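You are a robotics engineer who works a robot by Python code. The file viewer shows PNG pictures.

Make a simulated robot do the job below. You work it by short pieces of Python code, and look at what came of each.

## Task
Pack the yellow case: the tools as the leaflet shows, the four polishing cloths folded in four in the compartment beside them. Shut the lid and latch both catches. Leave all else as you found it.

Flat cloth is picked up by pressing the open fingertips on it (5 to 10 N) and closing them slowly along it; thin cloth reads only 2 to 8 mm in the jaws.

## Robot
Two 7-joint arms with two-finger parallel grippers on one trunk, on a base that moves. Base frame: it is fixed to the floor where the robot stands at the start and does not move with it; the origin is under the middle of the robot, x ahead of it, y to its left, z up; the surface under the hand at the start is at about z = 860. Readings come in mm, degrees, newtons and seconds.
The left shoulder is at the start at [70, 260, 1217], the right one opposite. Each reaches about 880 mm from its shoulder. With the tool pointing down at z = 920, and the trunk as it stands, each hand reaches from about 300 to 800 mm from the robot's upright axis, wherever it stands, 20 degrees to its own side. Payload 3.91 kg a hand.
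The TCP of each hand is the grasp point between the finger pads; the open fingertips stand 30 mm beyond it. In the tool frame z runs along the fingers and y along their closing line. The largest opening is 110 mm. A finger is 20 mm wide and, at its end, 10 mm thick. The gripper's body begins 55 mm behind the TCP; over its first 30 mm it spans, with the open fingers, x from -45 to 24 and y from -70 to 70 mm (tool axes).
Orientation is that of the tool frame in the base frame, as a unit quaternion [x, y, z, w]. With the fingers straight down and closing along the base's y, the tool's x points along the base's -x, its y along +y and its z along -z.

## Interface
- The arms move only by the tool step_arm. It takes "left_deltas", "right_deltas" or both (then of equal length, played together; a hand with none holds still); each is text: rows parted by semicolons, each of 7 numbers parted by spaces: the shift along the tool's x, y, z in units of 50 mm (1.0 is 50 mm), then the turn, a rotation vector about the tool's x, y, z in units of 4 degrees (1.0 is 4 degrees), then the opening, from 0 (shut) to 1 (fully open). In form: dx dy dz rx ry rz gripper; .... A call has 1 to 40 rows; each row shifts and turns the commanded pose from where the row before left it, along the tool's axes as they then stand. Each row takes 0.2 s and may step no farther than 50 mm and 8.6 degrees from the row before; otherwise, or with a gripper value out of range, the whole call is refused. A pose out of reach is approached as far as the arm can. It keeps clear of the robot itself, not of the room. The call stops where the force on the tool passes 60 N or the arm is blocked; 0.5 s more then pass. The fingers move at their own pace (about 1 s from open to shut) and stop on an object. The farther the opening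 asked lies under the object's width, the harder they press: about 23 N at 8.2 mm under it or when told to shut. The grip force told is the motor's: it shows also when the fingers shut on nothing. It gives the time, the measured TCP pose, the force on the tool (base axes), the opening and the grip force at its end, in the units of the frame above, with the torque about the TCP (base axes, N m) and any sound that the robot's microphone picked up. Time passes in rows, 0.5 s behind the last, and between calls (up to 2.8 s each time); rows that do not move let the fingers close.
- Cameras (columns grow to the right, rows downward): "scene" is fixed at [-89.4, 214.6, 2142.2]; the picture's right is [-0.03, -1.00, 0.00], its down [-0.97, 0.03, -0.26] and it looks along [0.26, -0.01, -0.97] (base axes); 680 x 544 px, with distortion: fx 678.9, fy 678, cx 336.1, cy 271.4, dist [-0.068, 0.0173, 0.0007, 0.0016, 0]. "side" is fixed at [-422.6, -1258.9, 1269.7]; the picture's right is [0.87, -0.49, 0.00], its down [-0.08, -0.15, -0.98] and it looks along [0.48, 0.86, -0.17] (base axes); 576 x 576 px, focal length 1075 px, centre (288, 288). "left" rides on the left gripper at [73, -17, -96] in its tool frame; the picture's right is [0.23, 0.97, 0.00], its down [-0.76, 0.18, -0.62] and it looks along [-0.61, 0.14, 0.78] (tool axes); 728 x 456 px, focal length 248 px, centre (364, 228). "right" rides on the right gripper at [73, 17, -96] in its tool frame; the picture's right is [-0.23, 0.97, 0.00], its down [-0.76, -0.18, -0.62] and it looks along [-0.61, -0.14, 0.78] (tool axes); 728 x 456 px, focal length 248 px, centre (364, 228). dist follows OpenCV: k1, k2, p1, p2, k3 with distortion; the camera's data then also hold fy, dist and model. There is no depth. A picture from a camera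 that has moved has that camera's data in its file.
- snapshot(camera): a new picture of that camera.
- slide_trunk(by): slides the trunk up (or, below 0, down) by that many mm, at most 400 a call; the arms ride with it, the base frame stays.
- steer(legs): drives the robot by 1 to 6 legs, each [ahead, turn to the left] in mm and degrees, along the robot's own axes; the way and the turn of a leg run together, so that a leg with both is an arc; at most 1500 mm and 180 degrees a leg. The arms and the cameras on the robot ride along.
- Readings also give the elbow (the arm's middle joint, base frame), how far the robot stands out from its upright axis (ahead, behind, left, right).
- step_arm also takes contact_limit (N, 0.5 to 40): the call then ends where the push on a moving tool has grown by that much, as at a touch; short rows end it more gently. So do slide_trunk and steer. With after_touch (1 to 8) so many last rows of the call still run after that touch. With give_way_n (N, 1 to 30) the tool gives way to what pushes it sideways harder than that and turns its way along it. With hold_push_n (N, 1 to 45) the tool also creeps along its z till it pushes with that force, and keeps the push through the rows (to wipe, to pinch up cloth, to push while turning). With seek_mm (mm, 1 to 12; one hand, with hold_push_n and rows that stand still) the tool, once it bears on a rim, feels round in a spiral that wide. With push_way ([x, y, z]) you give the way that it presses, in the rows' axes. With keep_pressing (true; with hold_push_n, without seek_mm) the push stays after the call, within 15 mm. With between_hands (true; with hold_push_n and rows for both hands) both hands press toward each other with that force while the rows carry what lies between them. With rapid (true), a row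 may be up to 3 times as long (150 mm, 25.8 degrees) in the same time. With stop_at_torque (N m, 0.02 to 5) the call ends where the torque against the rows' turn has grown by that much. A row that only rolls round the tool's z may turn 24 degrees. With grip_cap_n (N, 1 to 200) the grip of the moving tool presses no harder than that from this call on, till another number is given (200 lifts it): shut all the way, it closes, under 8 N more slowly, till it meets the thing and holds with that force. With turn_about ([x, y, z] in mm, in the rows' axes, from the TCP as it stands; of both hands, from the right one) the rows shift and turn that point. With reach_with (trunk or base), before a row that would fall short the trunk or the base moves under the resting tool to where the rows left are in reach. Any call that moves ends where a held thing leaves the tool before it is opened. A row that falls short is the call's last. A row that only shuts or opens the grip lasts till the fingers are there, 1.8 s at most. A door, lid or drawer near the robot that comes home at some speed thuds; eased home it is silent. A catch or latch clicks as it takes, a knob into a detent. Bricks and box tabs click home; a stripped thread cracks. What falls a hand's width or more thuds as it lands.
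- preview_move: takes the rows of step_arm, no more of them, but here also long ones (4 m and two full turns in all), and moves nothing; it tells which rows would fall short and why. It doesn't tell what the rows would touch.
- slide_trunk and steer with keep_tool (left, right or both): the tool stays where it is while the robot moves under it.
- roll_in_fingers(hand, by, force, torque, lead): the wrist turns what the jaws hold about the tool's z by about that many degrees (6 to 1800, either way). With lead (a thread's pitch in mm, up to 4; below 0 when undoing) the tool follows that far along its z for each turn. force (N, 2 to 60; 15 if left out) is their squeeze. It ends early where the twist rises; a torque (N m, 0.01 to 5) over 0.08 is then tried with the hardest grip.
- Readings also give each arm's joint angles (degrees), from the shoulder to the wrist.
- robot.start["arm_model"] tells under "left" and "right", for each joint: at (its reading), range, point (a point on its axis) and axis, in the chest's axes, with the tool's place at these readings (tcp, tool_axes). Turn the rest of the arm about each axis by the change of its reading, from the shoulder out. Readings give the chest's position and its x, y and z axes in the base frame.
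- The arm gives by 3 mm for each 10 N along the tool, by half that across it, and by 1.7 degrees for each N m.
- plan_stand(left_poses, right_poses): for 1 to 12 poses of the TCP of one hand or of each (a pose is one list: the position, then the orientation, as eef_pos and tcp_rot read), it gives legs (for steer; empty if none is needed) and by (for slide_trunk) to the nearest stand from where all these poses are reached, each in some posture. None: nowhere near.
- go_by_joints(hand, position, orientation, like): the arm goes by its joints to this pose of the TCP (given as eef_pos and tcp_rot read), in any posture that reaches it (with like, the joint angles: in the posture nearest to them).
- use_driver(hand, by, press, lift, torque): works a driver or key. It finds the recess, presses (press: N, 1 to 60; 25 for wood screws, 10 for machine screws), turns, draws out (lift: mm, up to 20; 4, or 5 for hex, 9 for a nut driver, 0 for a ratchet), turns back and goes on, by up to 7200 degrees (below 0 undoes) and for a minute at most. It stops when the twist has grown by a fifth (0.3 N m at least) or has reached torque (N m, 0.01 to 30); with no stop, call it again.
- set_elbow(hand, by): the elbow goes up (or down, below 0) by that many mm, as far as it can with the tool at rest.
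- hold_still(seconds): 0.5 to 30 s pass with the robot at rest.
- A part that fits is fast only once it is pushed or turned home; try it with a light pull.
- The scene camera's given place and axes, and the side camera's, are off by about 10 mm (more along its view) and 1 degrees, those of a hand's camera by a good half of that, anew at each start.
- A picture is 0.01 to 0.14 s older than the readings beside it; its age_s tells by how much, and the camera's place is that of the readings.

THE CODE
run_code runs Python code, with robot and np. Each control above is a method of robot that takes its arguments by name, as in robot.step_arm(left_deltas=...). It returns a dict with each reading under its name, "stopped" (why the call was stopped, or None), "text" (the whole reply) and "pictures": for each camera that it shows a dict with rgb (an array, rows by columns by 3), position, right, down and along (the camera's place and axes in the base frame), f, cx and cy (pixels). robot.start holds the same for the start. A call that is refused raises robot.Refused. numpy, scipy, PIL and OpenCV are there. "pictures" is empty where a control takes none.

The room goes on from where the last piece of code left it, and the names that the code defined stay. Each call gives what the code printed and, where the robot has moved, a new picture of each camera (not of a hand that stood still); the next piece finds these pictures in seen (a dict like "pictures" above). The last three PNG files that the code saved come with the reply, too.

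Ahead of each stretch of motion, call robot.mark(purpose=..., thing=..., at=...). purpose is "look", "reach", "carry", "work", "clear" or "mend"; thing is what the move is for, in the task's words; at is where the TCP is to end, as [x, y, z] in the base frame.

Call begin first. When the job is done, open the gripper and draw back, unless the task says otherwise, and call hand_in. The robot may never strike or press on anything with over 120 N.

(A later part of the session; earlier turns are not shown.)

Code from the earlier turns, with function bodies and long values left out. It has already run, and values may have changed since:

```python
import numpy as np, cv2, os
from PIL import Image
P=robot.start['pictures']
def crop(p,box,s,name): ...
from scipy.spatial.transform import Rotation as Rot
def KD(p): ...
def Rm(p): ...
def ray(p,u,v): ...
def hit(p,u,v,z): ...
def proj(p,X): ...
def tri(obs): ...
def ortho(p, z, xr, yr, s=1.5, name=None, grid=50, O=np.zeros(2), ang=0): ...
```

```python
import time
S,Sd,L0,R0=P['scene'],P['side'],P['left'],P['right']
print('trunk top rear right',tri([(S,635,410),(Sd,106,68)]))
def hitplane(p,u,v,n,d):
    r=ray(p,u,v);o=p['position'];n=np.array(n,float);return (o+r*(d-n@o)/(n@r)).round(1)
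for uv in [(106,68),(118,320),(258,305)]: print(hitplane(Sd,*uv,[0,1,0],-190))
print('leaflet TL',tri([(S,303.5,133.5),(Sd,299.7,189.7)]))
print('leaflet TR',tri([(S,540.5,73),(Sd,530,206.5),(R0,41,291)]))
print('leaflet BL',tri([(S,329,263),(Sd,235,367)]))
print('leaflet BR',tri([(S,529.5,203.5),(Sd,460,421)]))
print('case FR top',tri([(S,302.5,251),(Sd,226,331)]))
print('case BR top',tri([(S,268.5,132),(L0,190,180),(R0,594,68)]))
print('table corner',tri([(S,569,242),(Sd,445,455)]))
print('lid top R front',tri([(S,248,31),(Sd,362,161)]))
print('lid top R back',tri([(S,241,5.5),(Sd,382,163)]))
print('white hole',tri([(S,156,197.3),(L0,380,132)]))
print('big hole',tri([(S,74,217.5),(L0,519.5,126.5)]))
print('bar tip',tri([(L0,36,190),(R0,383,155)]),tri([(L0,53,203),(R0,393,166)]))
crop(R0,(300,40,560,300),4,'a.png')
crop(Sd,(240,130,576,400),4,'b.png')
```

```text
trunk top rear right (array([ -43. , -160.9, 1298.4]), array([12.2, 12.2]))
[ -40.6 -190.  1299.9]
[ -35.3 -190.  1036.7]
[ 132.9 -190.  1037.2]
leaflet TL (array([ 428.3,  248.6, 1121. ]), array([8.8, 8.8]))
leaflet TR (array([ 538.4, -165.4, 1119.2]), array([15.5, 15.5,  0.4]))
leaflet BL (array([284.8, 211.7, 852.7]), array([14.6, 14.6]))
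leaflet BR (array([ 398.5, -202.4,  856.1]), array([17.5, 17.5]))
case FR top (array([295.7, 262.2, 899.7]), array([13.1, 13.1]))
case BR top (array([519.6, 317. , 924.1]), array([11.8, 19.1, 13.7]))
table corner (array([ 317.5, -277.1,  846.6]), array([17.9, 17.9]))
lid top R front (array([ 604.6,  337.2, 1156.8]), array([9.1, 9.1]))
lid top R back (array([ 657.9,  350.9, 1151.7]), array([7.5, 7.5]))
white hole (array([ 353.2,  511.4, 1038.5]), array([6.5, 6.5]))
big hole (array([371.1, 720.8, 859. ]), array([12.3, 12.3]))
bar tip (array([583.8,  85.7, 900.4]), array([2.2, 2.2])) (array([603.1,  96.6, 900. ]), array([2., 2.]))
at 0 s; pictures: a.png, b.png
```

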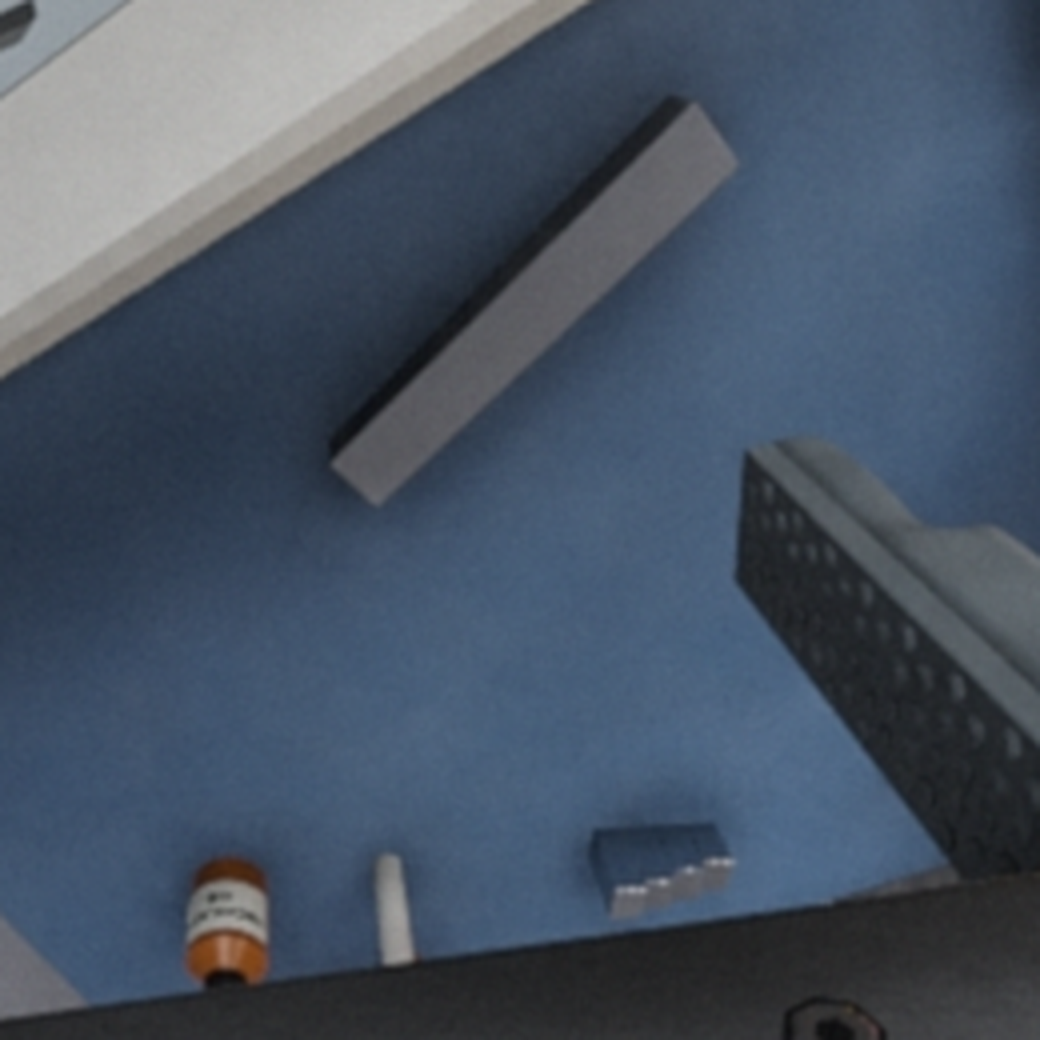

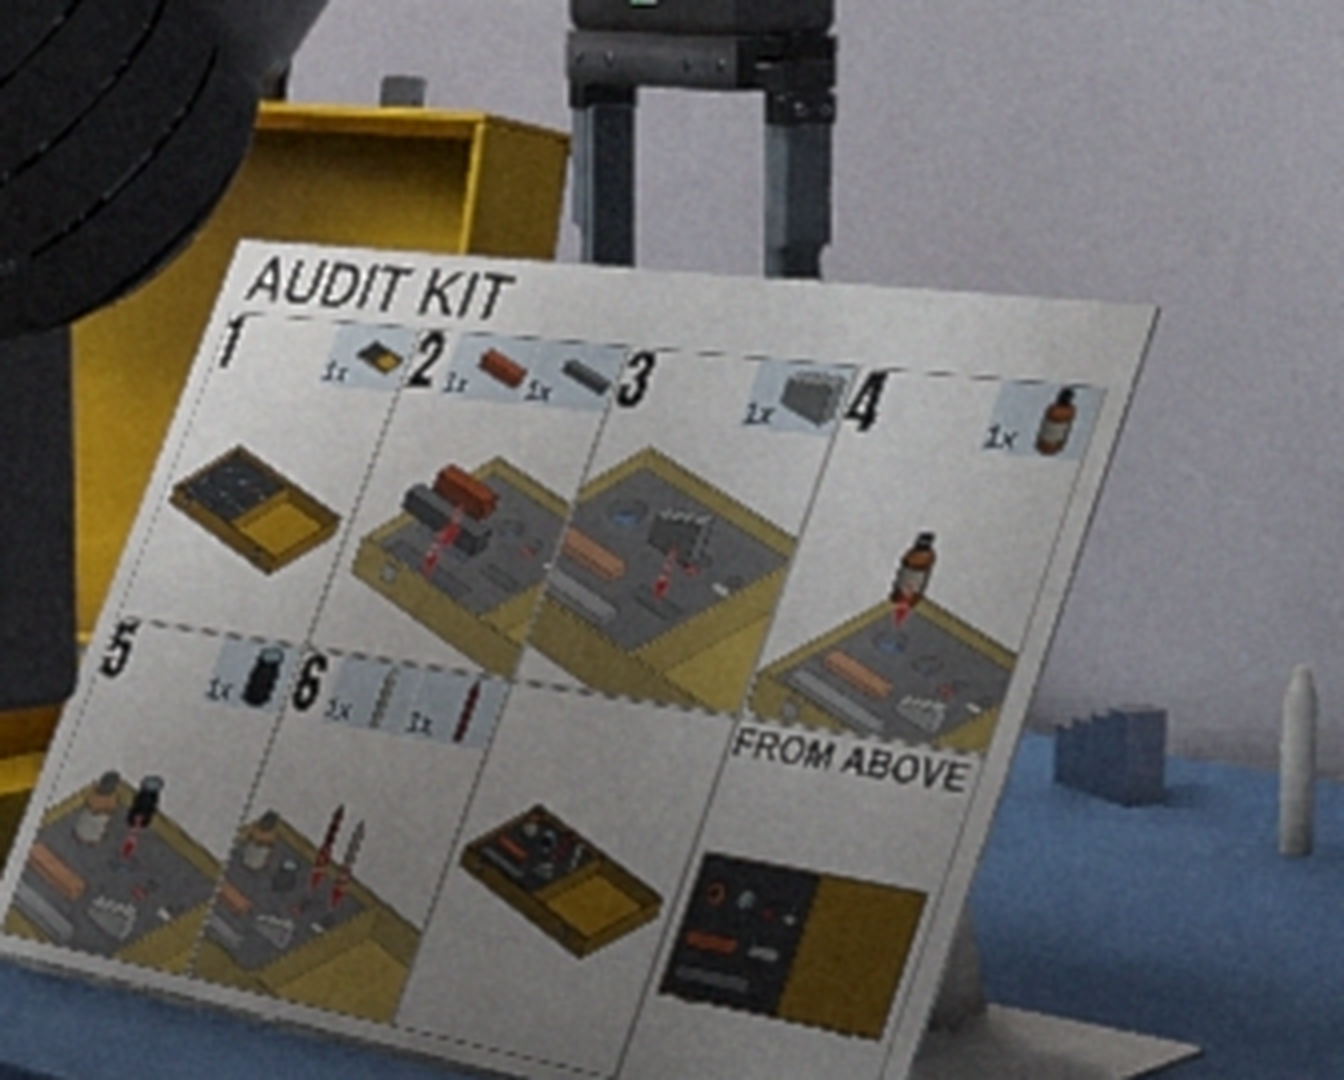

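```python
AM=robot.start['arm_model']
ANG=14.0
def Rz(a): return Rot.from_euler('z',a,degrees=True).as_matrix()
def T2B(p): return Rz(ANG)@np.array(p,float)
def B2T(p): return Rz(-ANG)@np.array(p,float)
def fk(hand,q,full=False):
    m=AM[hand];R=np.eye(3);t=np.zeros(3);pts=[];axs=[]
    for i in range(7):
        a=np.array(m['axis'][i]);a=a/np.linalg.norm(a);p=np.array(m['point'][i])
        pts.append(R@p+t);axs.append(R@a)
        Ri=Rot.from_rotvec(a*np.radians(q[i]-m['at'][i])).as_matrix()
        t=t+R@(p-Ri@p);R=R@Ri
    tcp=R@np.array(m['tcp'])+t;Rt=R@np.array(m['tool_axes']).T
    return (tcp,Rt,np.array(pts),np.array(axs)) if full else (tcp,Rt)
for h in('left','right'):
    tcp,Rt,pts,axs=fk(h,np.zeros(7),True);print(h,tcp.round(),'\n',Rt.round(2),'\n',pts.round(),'\n',axs.round(2))
r=robot.preview_move(right_deltas='-6 0 0 0 0 0 1');print(r)
r=robot.preview_move(right_deltas='-3 0 0 0 0 0 1');print(r)
r=robot.plan_stand(right_poses=[[920,30,890,0,1,0,0],[830,210,890,0,1,0,0],[370,690,920,0,1,0,0]]);print(r)
```

```text
left [  70.  260. -878.] 
 [[-1.  0.  0.]
 [ 0.  1.  0.]
 [-0.  0. -1.]] 
 [[  70.  187.    0.]
 [  70.  260.    0.]
 [  70.  260. -113.]
 [ 101.  260. -378.]
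 [  70.  260. -610.]
 [  70.  260. -688.]
 [  70.  260. -743.]] 
 [[ 0. -1. -0.]
 [ 1.  0.  0.]
 [-0. -0.  1.]
 [-0. -1. -0.]
 [ 1. -0.  0.]
 [-0. -1. -0.]
 [-0. -0.  1.]]
right [  70. -260. -878.] 
 [[-1.  0.  0.]
 [ 0.  1.  0.]
 [-0.  0. -1.]] 
 [[  70. -188.    0.]
 [  70. -260.   -0.]
 [  70. -260. -114.]
 [ 101. -260. -378.]
 [  70. -260. -611.]
 [  70. -260. -688.]
 [  70. -260. -743.]] 
 [[ 0. -1. -0.]
 [-1. -0. -0.]
 [ 0.  0. -1.]
 [-0. -1. -0.]
 [-1.  0. -0.]
 [ 0. -1. -0.]
 [ 0.  0. -1.]]
{'stopped': None, 'text': "right hand would fall short: row 1 (row 1: the arm would meet the robot's body; short by 298.0 mm and 0.0 degrees; no clear posture reaches the last pose from here; it does with the base 300.0 mm ahead and 0.0 to the left; with reach_with the robot looks for a place from which the rows are in reach)", 'right hand would fall short': "row 1 (row 1: the arm would meet the robot's body; short by 298.0 mm and 0.0 degrees; no clear posture reaches the last pose from here; it does with the base 300.0 mm ahead and 0.0 to the left; with reach_with the robot looks for a place from which the rows are in reach)", 'pictures': {}}
{'stopped': None, 'text': "right hand would fall short: row 1 (row 1: the arm would meet the robot's body; short by 148.0 mm and 0.0 degrees; no clear posture reaches the last pose from here; it does with the base 100.0 mm ahead and 0.0 to the left and the trunk moved by 150.0; it does with the tool turned by [21.0, -21.0, 0.0] degrees about the base axes; with reach_with the robot looks for a place from which the rows are in reach)", 'right hand would fall short': "row 1 (row 1: the arm would meet the robot's body; short by 148.0 mm and 0.0 degrees; no clear posture reaches the last pose from here; it does with the base 100.0 mm ahead and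 0.0 to the left and the trunk moved by 150.0; it does with the tool turned by [21.0, -21.0, 0.0] degrees about the base axes; with reach_with the robot looks for a place from which the rows are in reach)", 'pictures': {}}
{'stopped': None, 'text': 'legs: [[0.0, 71.6], [237.2, 0.0], [0.0, -11.6]]\nby: -100.0', 'legs': [[0.0, 71.6], [237.2, 0.0], [0.0, -11.6]], 'by': -100.0, 'pictures': {}}
at 0 s; pictures: scene, side
```

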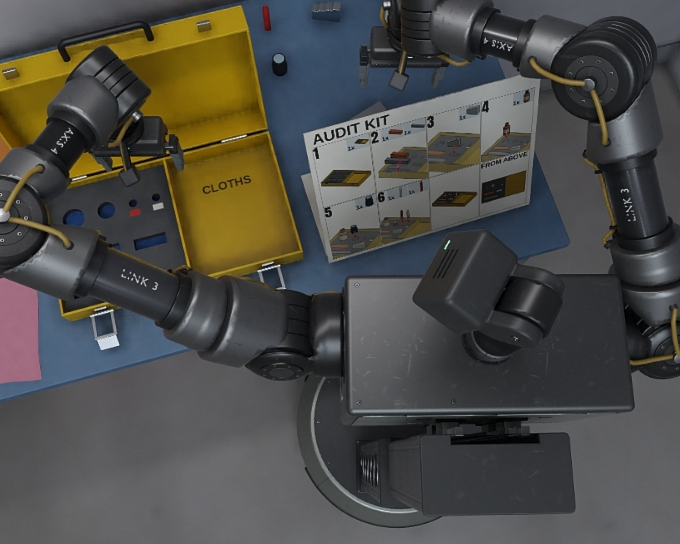

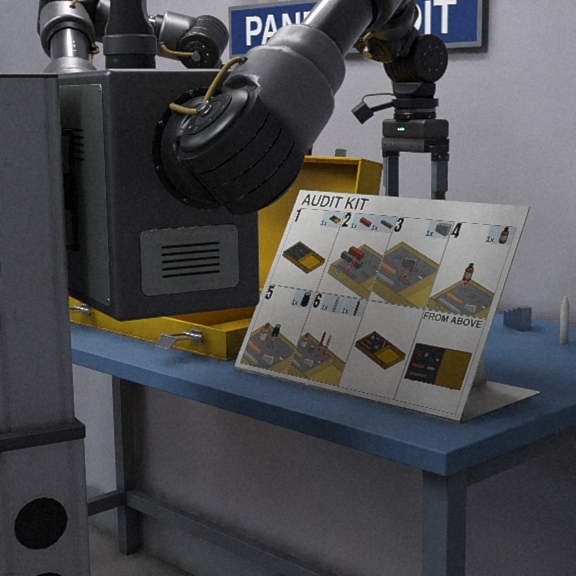

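```python
def rotm(a,th):
    K=np.array([[0,-a[2],a[1]],[a[2],0,-a[0]],[-a[1],a[0],0]])
    s=np.sin(th)[:,None,None];c=np.cos(th)[:,None,None]
    return np.eye(3)+s*K+(1-c)*(K@K)
def fkv(hand,Q):
    m=AM[hand];n=len(Q);R=np.tile(np.eye(3),(n,1,1));t=np.zeros((n,3));pts=[];axs=[]
    for i in range(7):
        a=np.array(m['axis'][i]);a=a/np.linalg.norm(a);p=np.array(m['point'][i])
        pts.append(R@p+t);axs.append(R@a)
        Ri=rotm(a,np.radians(Q[:,i]-m['at'][i]))
        t=t+np.einsum('nij,nj->ni',R,p-Ri@p);R=R@Ri
    U,_,Vt=np.linalg.svd(np.array(m['tool_axes']).T)
    return R@np.array(m['tcp'])+t,R@(U@Vt),np.stack(pts,1),np.stack(axs,1)
def ikv(hand,p,R,Q0,it=40,margin=2):
    rg=np.array(AM[hand]['range']);Q=Q0.copy().astype(float)
    for k in range(it):
        t,Rt,pts,axs=fkv(hand,Q)
        e=np.concatenate([(p-t)/300,Rot.from_matrix(R@Rt.transpose(0,2,1)).as_rotvec()],1)
        J=np.concatenate([np.cross(axs,t[:,None]-pts)/300,axs],2).transpose(0,2,1)
        for rep in range(2):
            dq=np.einsum('nji,nj->ni',J,np.linalg.solve(J@J.transpose(0,2,1)+1e-3*np.eye(6),e[...,None])[...,0])
            bl=((Q<=rg[:,0]+margin+1e-6)&(dq<0))|((Q>=rg[:,1]-margin-1e-6)&(dq>0))
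            if rep==0: J=J*(~bl)[:,None,:]
        sc=np.minimum(1,0.4/np.maximum(np.abs(dq).max(1),1e-9))
        Q=np.clip(Q+np.degrees(dq*sc[:,None]),rg[:,0]+margin,rg[:,1]-margin)
    t,Rt,pts,axs=fkv(hand,Q)
    ok=(np.linalg.norm(p-t,axis=1)<1.5)&(np.linalg.norm(Rot.from_matrix(R@Rt.transpose(0,2,1)).as_rotvec(),axis=1)<0.01)
    return Q,ok
def toolR(yaw,tilt=0,roll=0):
    # table frame; yaw 0: camera on the robot's side (-u), closing along v. tilt>0: fingers point away from the camera side (forward)
    return Rz(yaw)@Rot.from_euler('y',-tilt,degrees=True).as_matrix()@Rot.from_euler('x',roll,degrees=True).as_matrix()@np.diag([-1.,1,-1])
def box(c,h,R=np.eye(3)): return (np.array(c,float),np.array(h,float),R)
def dbox(X,b):
    d=np.abs((X-b[0])@b[2])-b[1]; return np.linalg.norm(np.maximum(d,0),axis=-1)+np.minimum(d.max(-1),0)
Ry=lambda a:Rot.from_euler('y',a,degrees=True).as_matrix()
ROOM={'table':box([590,600,842],[362,950,20]),'case':box([478,432,884],[135,245,22]),
 'lid':box([675,432,1030],[30,245,132],Ry(11)),'handle':box([705,432,1180],[10,90,22]),
 'leaflet':box([402,-78,991],[5,218,152],Ry(30))}
BODY={'trunk':box([45,0,-45],[100,185,135]),'head':box([45,0,230],[110,110,150])}
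def spheres(hand,Q):
    t,Rt,pts,axs=fkv(hand,Q);S=[];r=[]
    for a,b,rr,n in((1,3,58,7),(3,4,52,5),(4,5,48,2),(5,6,45,2)):
        for s in np.linspace(0,1,n): S.append(pts[:,a]*(1-s)+pts[:,b]*s);r.append(rr)
    for o,rr in(([-10,45,-80],38),([-10,-45,-80],38),([-10,0,-100],42),([78,17 if hand=='right' else -17,-100],28)):
        S.append(t+Rt@np.array(o,float));r.append(rr)
    return np.stack(S,1),np.array(r),pts
def clear(hand,Q,stand,room=None):
    S,r,pts=spheres(hand,Q);u,v,h,z=stand
    W=S@Rz(h).T+np.array([u,v,z])
    dr=np.min([(dbox(W,b)-r).min(1) for b in (room or ROOM).values()],0)
    db=np.min([(dbox(S[:,2:],b)-r[2:]).min(1) for b in BODY.values()],0)
    return dr,db,pts[:,3]@Rz(h).T+np.array([u,v,z])
rng=np.random.default_rng(0)
def sols(hand,p,R,stand,n=120,room=None):
    rg=np.array(AM[hand]['range']);u,v,h,z=stand
    Q0=rg[:,0]+rng.random((n,7))*(rg[:,1]-rg[:,0])
    Q,ok=ikv(hand,Rz(-h)@(np.array(p,float)-[u,v,z]),Rz(-h)@R,Q0)
    Q=Q[ok]
    if len(Q)==0: return Q,np.array([]),np.array([]),np.zeros((0,3))
    return (Q,)+clear(hand,Q,stand,room)
PO={'orange':([900,-193,915],[90,-90,0]),'bar':([589,8,915],[-71,109]),'gauge':([856,3,915],[70,-110]),'bottle':([788,-207,930],[0]),'red':([868,134,930],[0]),
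 'sl_or':([455,580,925],[90,-90]),'sl_bar':([385,570,925],[90,-90]),'sl_g':([450,450,925],[90,-90]),'h_b':([535,610,940],[0,45])}
for stand in([150,280,25,1290],[170,250,10,1290],[130,250,35,1290]):
    print(stand)
    for k,(p,ys) in PO.items():
        for y in ys:
            Q,dr,db,el=sols('right',p,toolR(y),stand)
            if len(Q):
                i=np.argmax(np.minimum(np.minimum(dr,40),db+20)+0.01*dr);print('  ',k,y,len(Q),Q[i].round(),int(dr[i]),int(db[i]),el[i].round())
            else: print('  ',k,y,'none')
```

```text
[150, 280, 25, 1290]
   orange 90 39 [  84.   51. -145.   26.  -48.   48.   22.] 82 111 [ 668.  -78. 1237.]
   orange -90 43 [  84.   51. -145.   26.  -48.   48. -158.] 82 111 [ 668.  -78. 1237.]
   orange 0 42 [  82.   50. -143.   22.  -51.   49.  109.] 77 110 [ 669.  -72. 1228.]
   bar -71 51 [ 101.    9.  135.  134.   46.  -22. -124.] 59 55 [ 691.  153. 1338.]
   bar 109 67 [ 94.   4. 127. 135.  59. -22.  55.] 59 46 [ 685.  187. 1300.]
   gauge 70 40 [103.  19. 145.  78.  33.  23. 123.] 95 70 [ 698.   97. 1345.]
   gauge -110 39 [ 102.   50. -145.   76.  -47.   18. -107.] 95 111 [ 673.  -72. 1320.]
   bottle 0 55 [-64. 105.  27.  74. -55.  16. 115.] 110 138 [ 579. -207. 1314.]
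   red 0 24 [ 102.    4.  144.   75.   38.   24. -150.] 62 44 [ 680.  191. 1345.]
   sl_or 90 none
   sl_or -90 none
   sl_bar 90 none
   sl_bar -90 none
   sl_g 90 13 [  84.   -8. -105.  109.  -79.  -10.  141.] 32 9 [ 623.  302. 1242.]
   sl_g -90 18 [  83.   -8. -104.  109.  -79.  -11.  -39.] 30 10 [ 623.  301. 1239.]
   h_b 0 none
   h_b 45 none
[170, 250, 10, 1290]
   orange 90 25 [  70.   22.   18.    7.   41.  -75. -147.] 57 72 [ 642.  -82. 1200.]
   orange -90 27 [ 71.  22.  18.   7.  41. -75.  33.] 59 72 [ 643.  -82. 1202.]
   orange 0 18 [ 71.  22.  18.   6.  41. -74. -56.] 59 72 [ 643.  -83. 1203.]
   bar -71 25 [  75.   51.  -96.  128.  -82.  -18. -113.] 59 109 [ 580. -222. 1219.]
   bar 109 43 [ 75.  51. -96. 128. -82. -18.  67.] 59 109 [ 580. -222. 1219.]
   gauge 70 59 [ 97.  -3. 143.  65.  43.  27. 140.] 95 33 [ 657.   71. 1313.]
   gauge -110 56 [ 98.  -2. 145.  65.  40.  27. -42.] 95 34 [ 658.   68. 1317.]
   bottle 0 28 [ 102.   51. -140.   73.  -52.   18.  124.] 110 112 [ 581. -229. 1319.]
   red 0 54 [ 81.  10. -90.  31. -82.  -3. 121.] 62 41 [ 658.   38. 1233.]
   sl_or 90 none
   sl_or -90 none
   sl_bar 90 none
   sl_bar -90 none
   sl_g 90 none
   sl_g -90 none
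   h_b 0 none
   h_b 45 none
[130, 250, 35, 1290]
   orange 90 63 [  89.   65. -145.   37.  -48.   41.   24.] 95 129 [ 672.  -99. 1261.]
   orange -90 67 [  89.   65. -145.   37.  -48.   41. -157.] 95 129 [ 672.  -99. 1261.]
   orange 0 52 [  89.   65. -145.   37.  -48.   41.  113.] 95 129 [ 672.  -99. 1261.]
   bar -71 46 [  97.   18.  130.  137.   54.  -24. -128.] 59 70 [ 705.  166. 1315.]
   bar 109 63 [ 94.  16. 127. 137.  59. -23.  52.] 59 67 [ 702.  179. 1298.]
   gauge 70 33 [ 105.   63. -144.   79.  -51.   14.   72.] 95 127 [ 678.  -87. 1314.]
   gauge -110 36 [106.  29. 145.  82.  28.  21. -62.] 95 87 [ 710.   93. 1356.]
   bottle 0 63 [136.  63. 145.  82.  -8.  26. 143.] 110 132 [ 638. -135. 1382.]
   red 0 19 [  87.   54. -106.   71.  -72.    4.  143.] 62 113 [ 703.  -18. 1267.]
   sl_or 90 16 [ 81. -13. -99.  74. -81.  -6. 122.] 61 0 [ 562.  377. 1232.]
   sl_or -90 12 [ 82. -13. -99.  74. -81.  -6. -57.] 60 0 [ 562.  377. 1233.]
   sl_bar 90 14 [  81.  -18. -100.   81.  -82.   -7.  135.] 60 -10 [ 534.  395. 1229.]
   sl_bar -90 20 [  81.  -18. -100.   81.  -81.   -7.  -45.] 61 -10 [ 535.  395. 1231.]
   sl_g 90 18 [  90.   -1. -112.  112.  -70.   -8.  146.] 44 23 [ 626.  322. 1276.]
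   sl_g -90 18 [  91.   -2. -114.  112.  -67.   -8.  -33.] 52 22 [ 624.  325. 1285.]
   h_b 0 15 [  84.  -14. -101.   55.  -79.    1. -166.] 57 -1 [ 560.  381. 1250.]
   h_b 45 19 [  85.  -14. -102.   56.  -78.    2.  150.] 29 -1 [ 560.  381. 1254.]
at 0 s; pictures: none, as the robot has not moved
```

```python
PO={'orange':([900,-193,915],[90]),'bar':([589,8,915],[109]),'red':([868,134,930],[0]),
 'sl_or':([455,580,925],[90]),'sl_bar':([385,570,925],[90]),'sl_g':([450,450,925],[90]),'h_b':([535,610,940],[45]),'h_w':([535,440,940],[45])}
for stand in([130,250,50,1290],[110,280,50,1290],[100,250,60,1290],[110,300,45,1290],[110,220,50,1290],[110,280,50,1350],[80,280,60,1320]):
    print(stand)
    for k,(p,ys) in PO.items():
        for y in ys:
            Q,dr,db,el=sols('right',p,toolR(y),stand,150)
            if len(Q):
                rg=np.array(AM['right']['range']);mg=np.minimum(Q-rg[:,0],rg[:,1]-Q)[:,:6].min(1)
                i=np.argmax(np.minimum(np.minimum(dr,40),db+10)+0.01*dr+np.minimum(mg,15));print('  ',k,y,len(Q),Q[i].round(),int(dr[i]),int(db[i]),el[i].round())
            else: print('  ',k,y,'none')
```

```text
[130, 250, 50, 1290]
   orange 90 110 [-41.  95. -25.  46. -34.  42.  31.] 95 143 [ 685.  -82. 1285.]
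   bar 109 71 [-26. 113. -64. 138.   2. -27.  40.] 59 137 [ 692.  -44. 1394.]
   red 0 55 [  93.   80. -114.   86.  -68.    2.  146.] 62 139 [ 718.  -25. 1282.]
   sl_or 90 15 [  90.    3. -111.   97.  -69.   -3.  143.] 53 31 [ 613.  431. 1278.]
   sl_bar 90 19 [  91.   -5. -113.  101.  -67.   -3.  155.] 61 16 [ 570.  462. 1286.]
   sl_g 90 20 [ 100.    6. -130.  127.  -52.  -13.  162.] 60 37 [ 630.  413. 1337.]
   h_b 45 23 [  88.    8. -105.   83.  -74.    0.  170.] 29 40 [ 638.  409. 1270.]
   h_w 45 11 [  97.   24. -122.  124.  -62.  -10. -170.] 29 69 [ 704.  323. 1318.]
[110, 280, 50, 1290]
   orange 90 47 [  23.   64.   68.   19.   31.  -84. -152.] 49 134 [ 666.  -11. 1163.]
   bar 109 73 [-20. 114. -72. 133.   3. -20.  37.] 59 136 [ 662.  -25. 1406.]
   red 0 42 [ 105.   34.  131.   85.   42.   17. -161.] 62 95 [ 720.  246. 1351.]
   sl_or 90 16 [  97.    5. -124.  105.  -56.   -1.  147.] 61 34 [ 602.  452. 1322.]
   sl_bar 90 20 [  91.    0. -113.  108.  -68.   -6.  157.] 60 25 [ 577.  473. 1283.]
   sl_g 90 20 [  97.   13. -128.  131.  -57.  -17.  160.] 61 50 [ 643.  411. 1319.]
   h_b 45 21 [  87.   14. -103.   89.  -76.   -2.  170.] 23 50 [ 643.  411. 1265.]
   h_w 45 none
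[100, 250, 60, 1290]
   orange 90 92 [-49.  84. -32.  26. -17.  59.  40.] 85 142 [ 672.  -29. 1233.]
   bar 109 69 [-53. 114. -73. 132.  40. -20.  34.] 59 137 [ 724.   92. 1357.]
   red 0 87 [ 116.   48.  132.   87.   29.   19. -170.] 62 116 [ 728.  222. 1375.]
   sl_or 90 21 [ 101.   13. -131.  109.  -50.   -1.  151.] 61 49 [ 599.  471. 1341.]
   sl_bar 90 16 [  90.   11. -113.  112.  -69.   -8.  160.] 61 44 [ 585.  487. 1280.]
   sl_g 90 12 [  98.   22. -130.  134.  -56.  -19.  163.] 61 66 [ 646.  429. 1320.]
   h_b 45 none
   h_w 45 17 [ 109.   32. -145.  130.  -45.  -13. -170.] 30 82 [ 681.  366. 1374.]
[110, 300, 45, 1290]
   orange 90 50 [  30.   63.   59.   17.   16.  -84. -137.] 49 133 [ 653.  -20. 1169.]
   bar 109 79 [  90.  116. -120.  131.  -67.  -19.   37.] 59 134 [ 492. -184. 1273.]
   red 0 44 [ 102.   72. -130.   77.  -62.   10.  141.] 62 135 [ 691.   13. 1298.]
   sl_or 90 27 [  93.    3. -116.  103.  -64.   -3.  143.] 61 31 [ 608.  437. 1296.]
   sl_bar 90 18 [  85.   -1. -106.  107.  -76.   -9.  153.] 61 21 [ 581.  459. 1251.]
   sl_g 90 21 [  99.    9. -130.  130.  -53.  -16.  158.] 60 42 [ 633.  407. 1332.]
   h_b 45 17 [  91.    9. -110.   89.  -71.    1.  170.] 29 41 [ 633.  411. 1284.]
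   h_w 45 none
[110, 220, 50, 1290]
   orange 90 102 [  72.   83. -122.   34.  -55.   38.   14.] 94 141 [ 680.  -86. 1252.]
   bar 109 67 [-31. 114. -51. 137.  -6. -26.  49.] 59 135 [ 681.  -56. 1395.]
   red 0 44 [ 103.   26.  130.   84.   45.   16. -152.] 62 83 [ 707.  235. 1344.]
   sl_or 90 24 [  89.    2. -111.   88.  -69.    0.  135.] 61 29 [ 587.  405. 1275.]
   sl_bar 90 24 [  90.   -4. -111.   93.  -69.   -1.  147.] 61 17 [ 552.  430. 1277.]
   sl_g 90 27 [  99.    9. -128.  120.  -54.   -9.  155.] 61 41 [ 620.  374. 1333.]
   h_b 45 17 [  92.    4. -114.   74.  -67.    9.  166.] 29 32 [ 597.  398. 1291.]
   h_w 45 none
[110, 280, 50, 1350]
   orange 90 none
   bar 109 67 [  60.  106. -125.  126.  -29.  -24.   33.] 59 141 [ 588. -132. 1374.]
   red 0 58 [ 57.  77. -81.  72. -66.   0. 135.] 62 138 [ 695.    8. 1293.]
   sl_or 90 30 [  83.    8. -114.   97.  -66.  -10.  138.] 61 38 [ 612.  439. 1291.]
   sl_bar 90 23 [  80.    1. -111.  101.  -71.  -14.  149.] 61 25 [ 577.  463. 1271.]
   sl_g 90 24 [  89.   13. -131.  124.  -54.  -22.  154.] 61 49 [ 641.  413. 1325.]
   h_b 45 14 [  83.   12. -109.   84.  -69.   -5.  167.] 29 47 [ 634.  417. 1294.]
   h_w 45 none
[80, 280, 60, 1320]
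   orange 90 none
   bar 109 67 [  75.  127. -128.  123.  -41.  -16.   26.] 59 122 [ 510. -127. 1357.]
   red 0 40 [-41. 106. -23.  78. -26.  23. 155.] 62 139 [ 699.   98. 1372.]
   sl_or 90 20 [  92.   21. -124.  110.  -58.   -9.  146.] 60 63 [ 618.  469. 1318.]
   sl_bar 90 19 [  97.    8. -131.  116.  -50.  -10.  161.] 60 41 [ 557.  521. 1343.]
   sl_g 90 16 [  99.   22. -145.  134.  -43.  -25.  157.] 61 66 [ 626.  458. 1352.]
   h_b 45 18 [  83.   31. -102.   96.  -75.   -8.  170.] 22 78 [ 653.  420. 1271.]
   h_w 45 none
at 0 s; pictures: none, as the robot has not moved
```

```python
import pickle
LOG=[('left',P['left']),('right',P['right'])]
ST=dict(robot.start)
def upd(r,show=True):
    for k,v in r.items():
        if k not in('pictures','text'): ST[k]=v
    if show:
        s='t=%.1f stop=%s'%(r.get('clock',-1),r.get('stopped'))
        for h in('left','right'):
            if h+'_eef_pos' in r and (show is True or show==h):
                s+='\n %s T%s F%s w%.1f g%.1f q%s el%s'%(h,B2T(r[h+'_eef_pos']).round(1),B2T(r[h+'_ft_force']).round(1),r[h+'_grip_width'],r[h+'_gripper_force'],np.round(r[h+'_joint angles']).astype(int),B2T(r[h+'_elbow']).round())
        ex={k:v for k,v in r.items() if k not in robot.start}
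        print(s,'chest',B2T(ST['chest position']).round(),ex if ex else '')
    return r
def snap(c):
    r=robot.snapshot(camera=c);p=r['pictures'][c]
    if c in('left','right'): LOG.append((c,p))
    return p
robot.mark(purpose='reach',thing='orange block',at=[900,40,1000])
r=upd(robot.slide_trunk(by=85))
R1=snap('right');L1=snap('left');print(len(LOG))
crop(R1,(280,60,560,320),4,'a.png')
```

```text
t=1.6 stop=None
 left T[ 495.8  395.6 1187.8] F[-0.1  0.2  0.4] w110.1 g0.1 q[-15 124  14 117 -70  27 130] el[ 288.  516. 1504.]
 right T[ 525.3  -54.5 1218.1] F[0.2 0.1 0.1] w110.1 g0.1 q[ 133  -17 -128   74  -47   52 -172] el[ 303. -203. 1528.] chest [1.000e+00 1.000e+00 1.302e+03] 
4
at 2 s; pictures: scene, right, left, side, a.png
```

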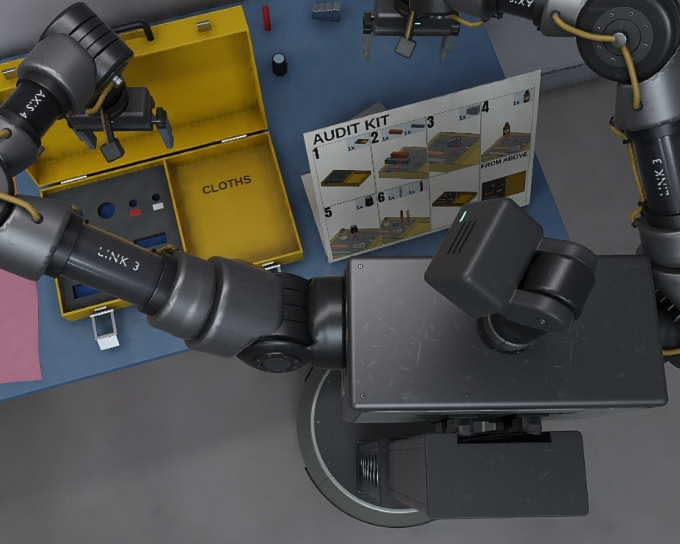

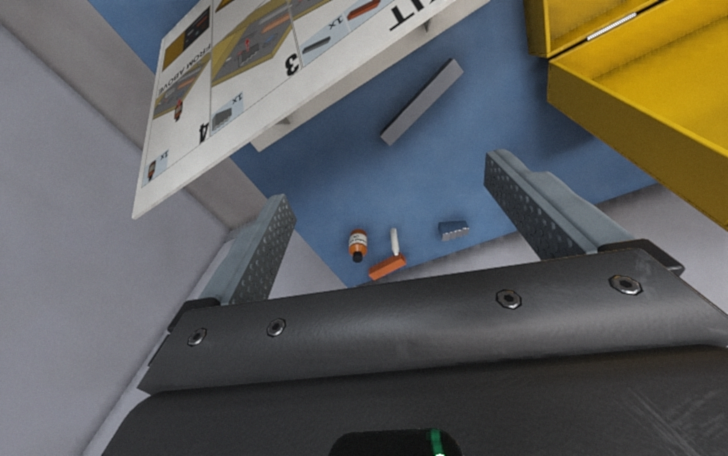

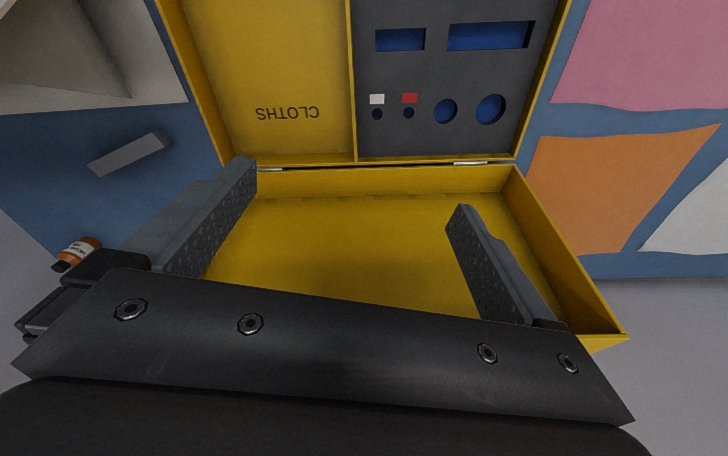

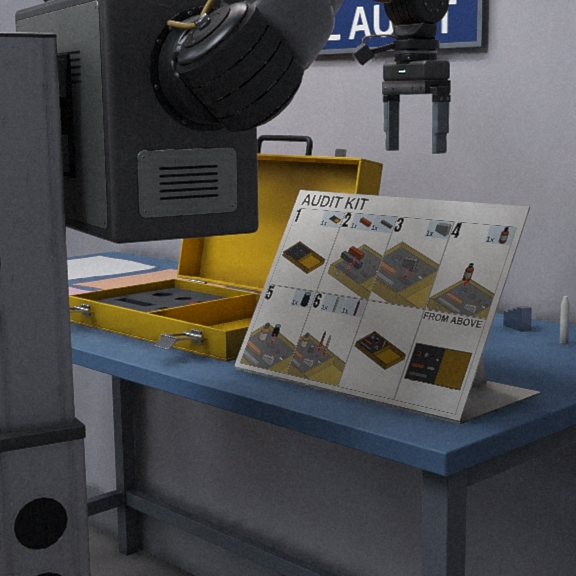

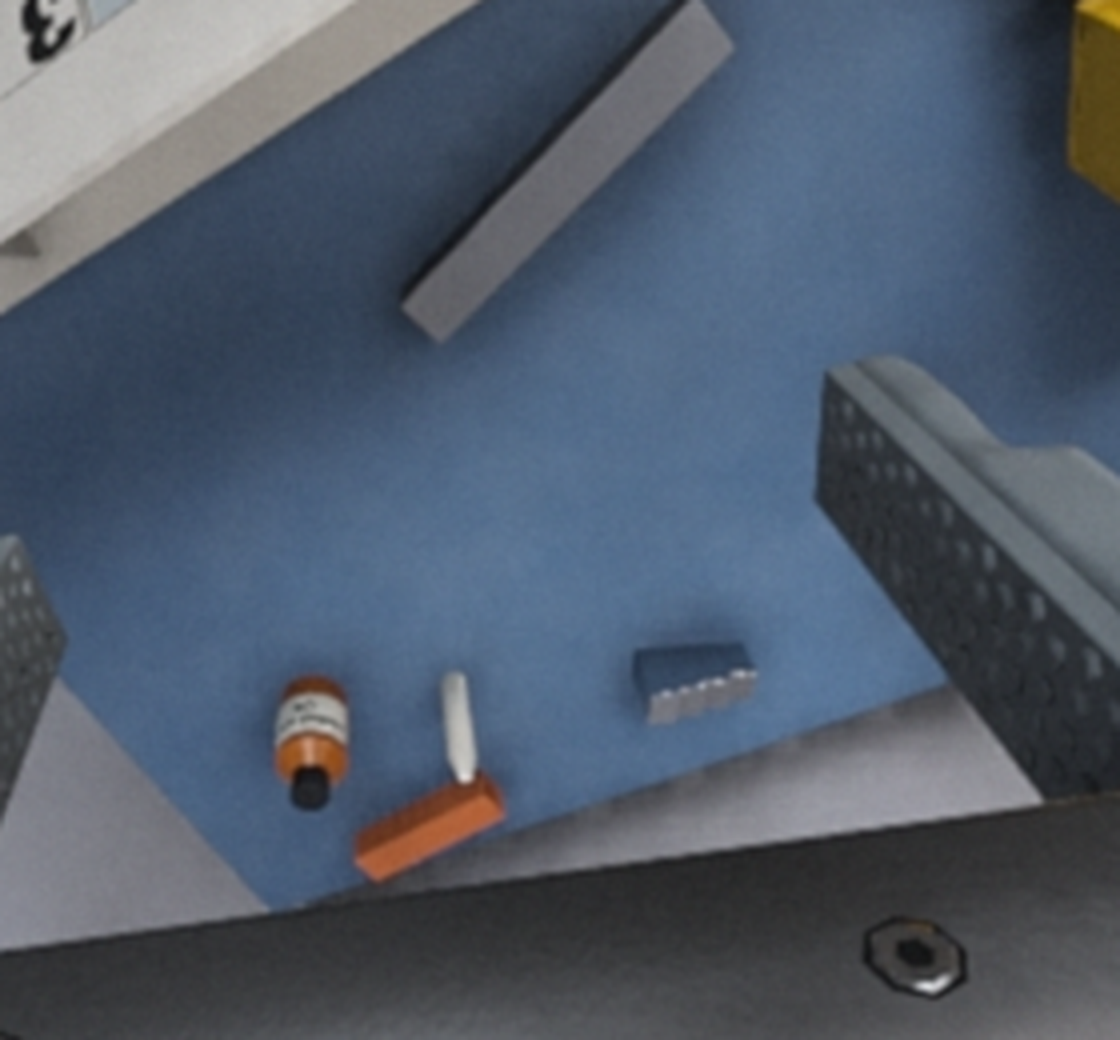

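```python
np.set_printoptions(suppress=True,linewidth=160)
def orthoT(p,z,ur,vr,s,name=None,grid=50): return ortho(p,z,ur,vr,s,name,grid,ang=ANG)
orthoT(R1,890,(500,1100),(-450,300),1.8,'a.png')
orthoT(L1,862,(250,1050),(100,1500),1.0,'b.png',100)
S1=seen['scene'];Sd1=seen['side']
crop(Sd1,(60,120,400,380),4,'c.png')
for uv in[(280+362/4,60+860/4),(280+378/4,60+882/4),(280+503/4,60+818/4),(280+488/4,60+792/4)]:
    print([B2T(hit(R1,*uv,z)).round() for z in(885,895)])
```

```text
[array([ 910., -232.,  885.]), array([ 899., -227.,  895.])]
[array([ 934., -232.,  885.]), array([ 923., -227.,  895.])]
[array([ 914., -136.,  885.]), array([ 904., -133.,  895.])]
[array([ 889., -136.,  885.]), array([ 879., -133.,  895.])]
at 2 s; pictures: a.png, b.png, c.png
```

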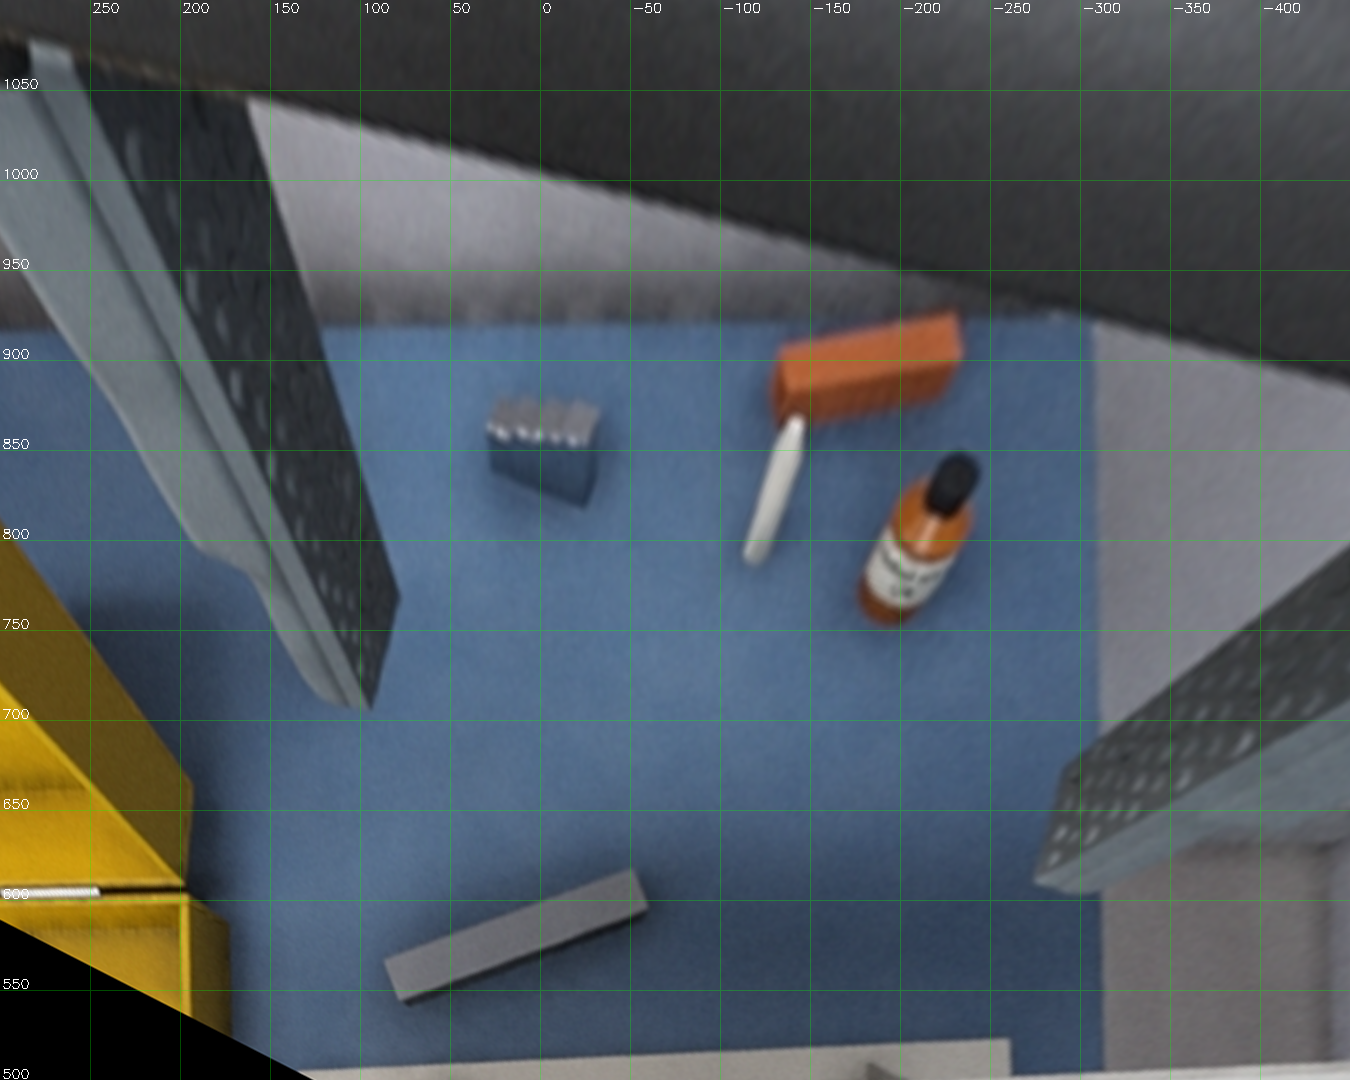

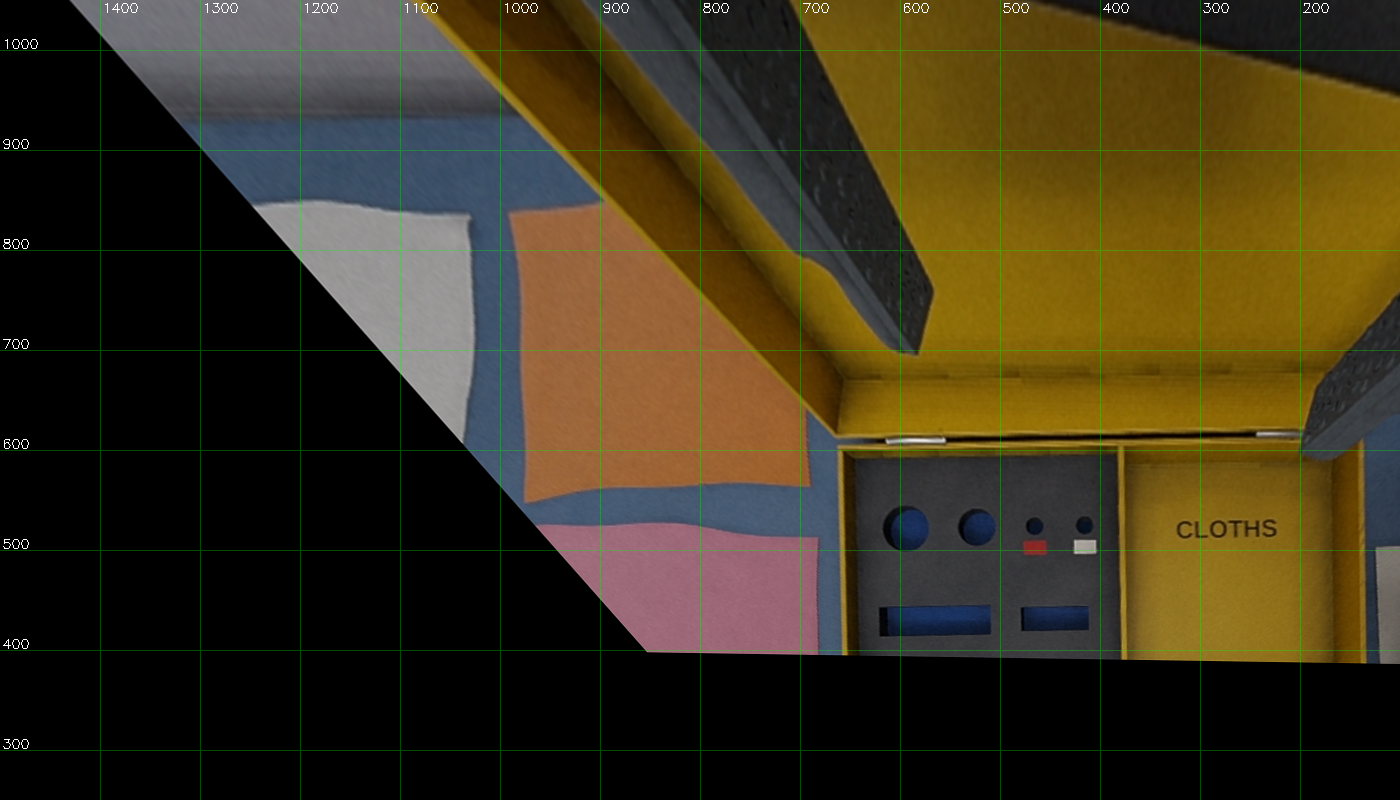

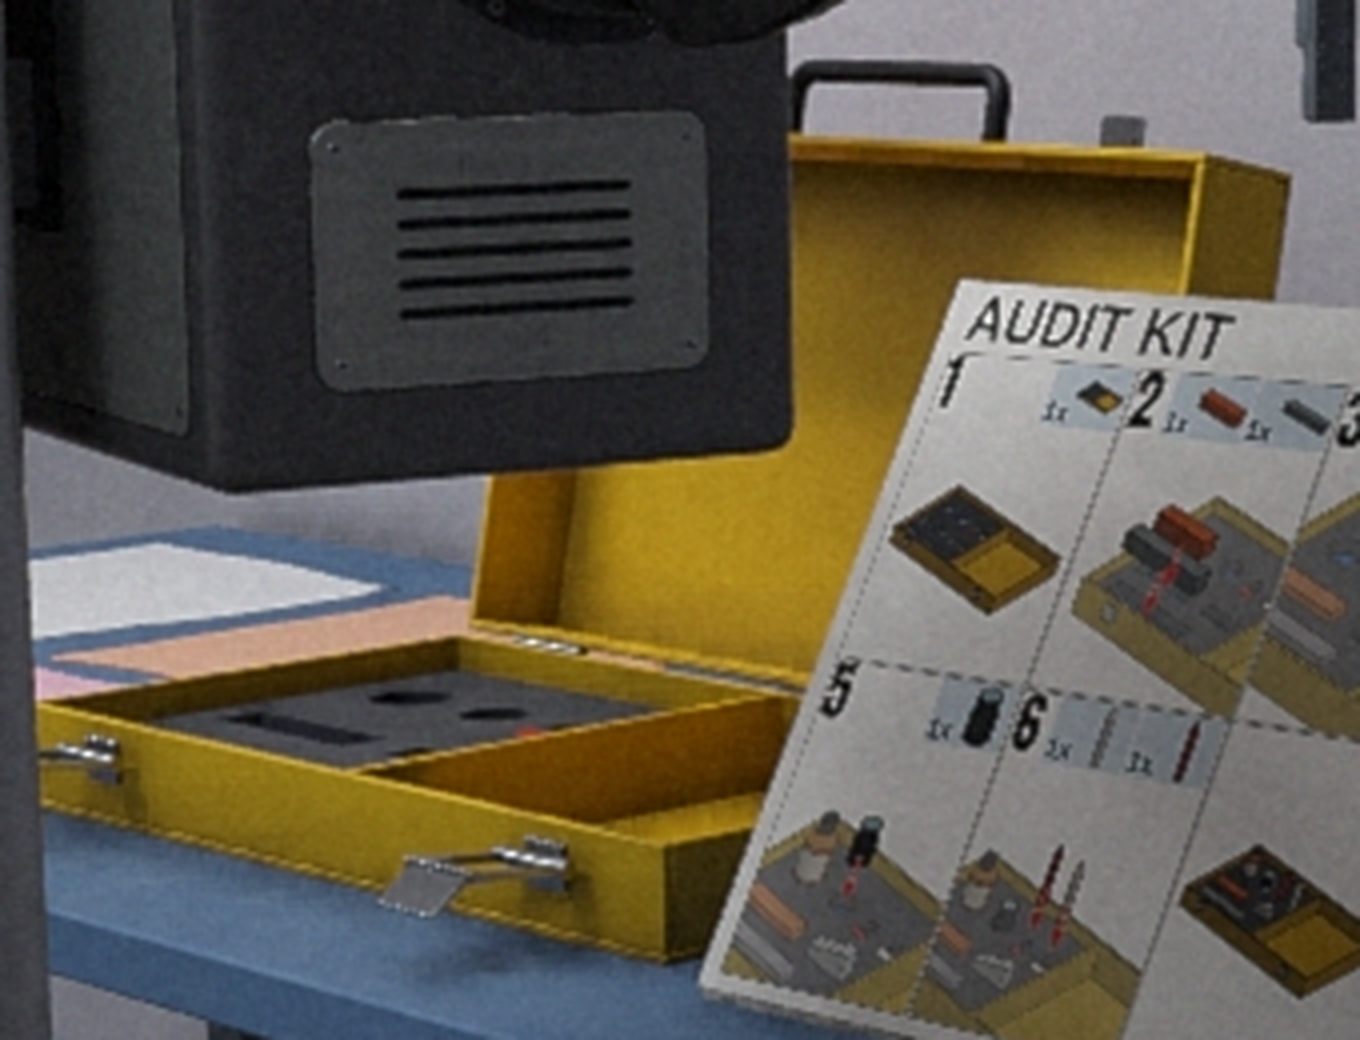

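```python
robot.mark(purpose='reach',thing='orange block',at=T2B([901,-180,1000]).tolist())
r=upd(robot.steer(legs=[[0,90],[266,-26]]))
def stand():
    c=B2T(ST['chest position']);ax=np.array(ST['chest axes'][0]);return [c[0],c[1],np.degrees(np.arctan2(ax[1],ax[0]))-ANG,c[2]]
print(np.round(stand(),1),r['robot x, y, heading'],r['text'][:200])
R2=snap('right');L2=snap('left')
orthoT(R2,862,(150,1050),(200,1500),1.0,'a.png',100)
```

```text
t=8.1 stop=None
 left T[ -11.1  854.  1189.5] F[-0.4 -0.  -0.4] w110.1 g0.1 q[-15 124  14 117 -70  27 131] el[-210.  723. 1505.]
 right T[ 403.6  678.9 1219.9] F[ 0.2 -0.1 -0.1] w110.1 g0.0 q[ 133  -18 -128   74  -47   52 -172] el[ 437.  415. 1529.] chest [ 120.  235. 1302.] 
[ 119.7  234.9   49.4 1301.9] [59.6, 258.0, 63.4] clock: 8.1
left_eef_pos: [-217.4, 825.9, 1189.5]
left_tcp_rot: [-0.525, 0.851, 0.0, 0.0]
left_ft_force: [-0.4, -0.1, -0.4]
left_moment: [0.01, -0.04, 0.0]
left_grip_width: 110.1
left_gripper_force: 0.
at 8 s; pictures: scene, right, left, side, a.png
```

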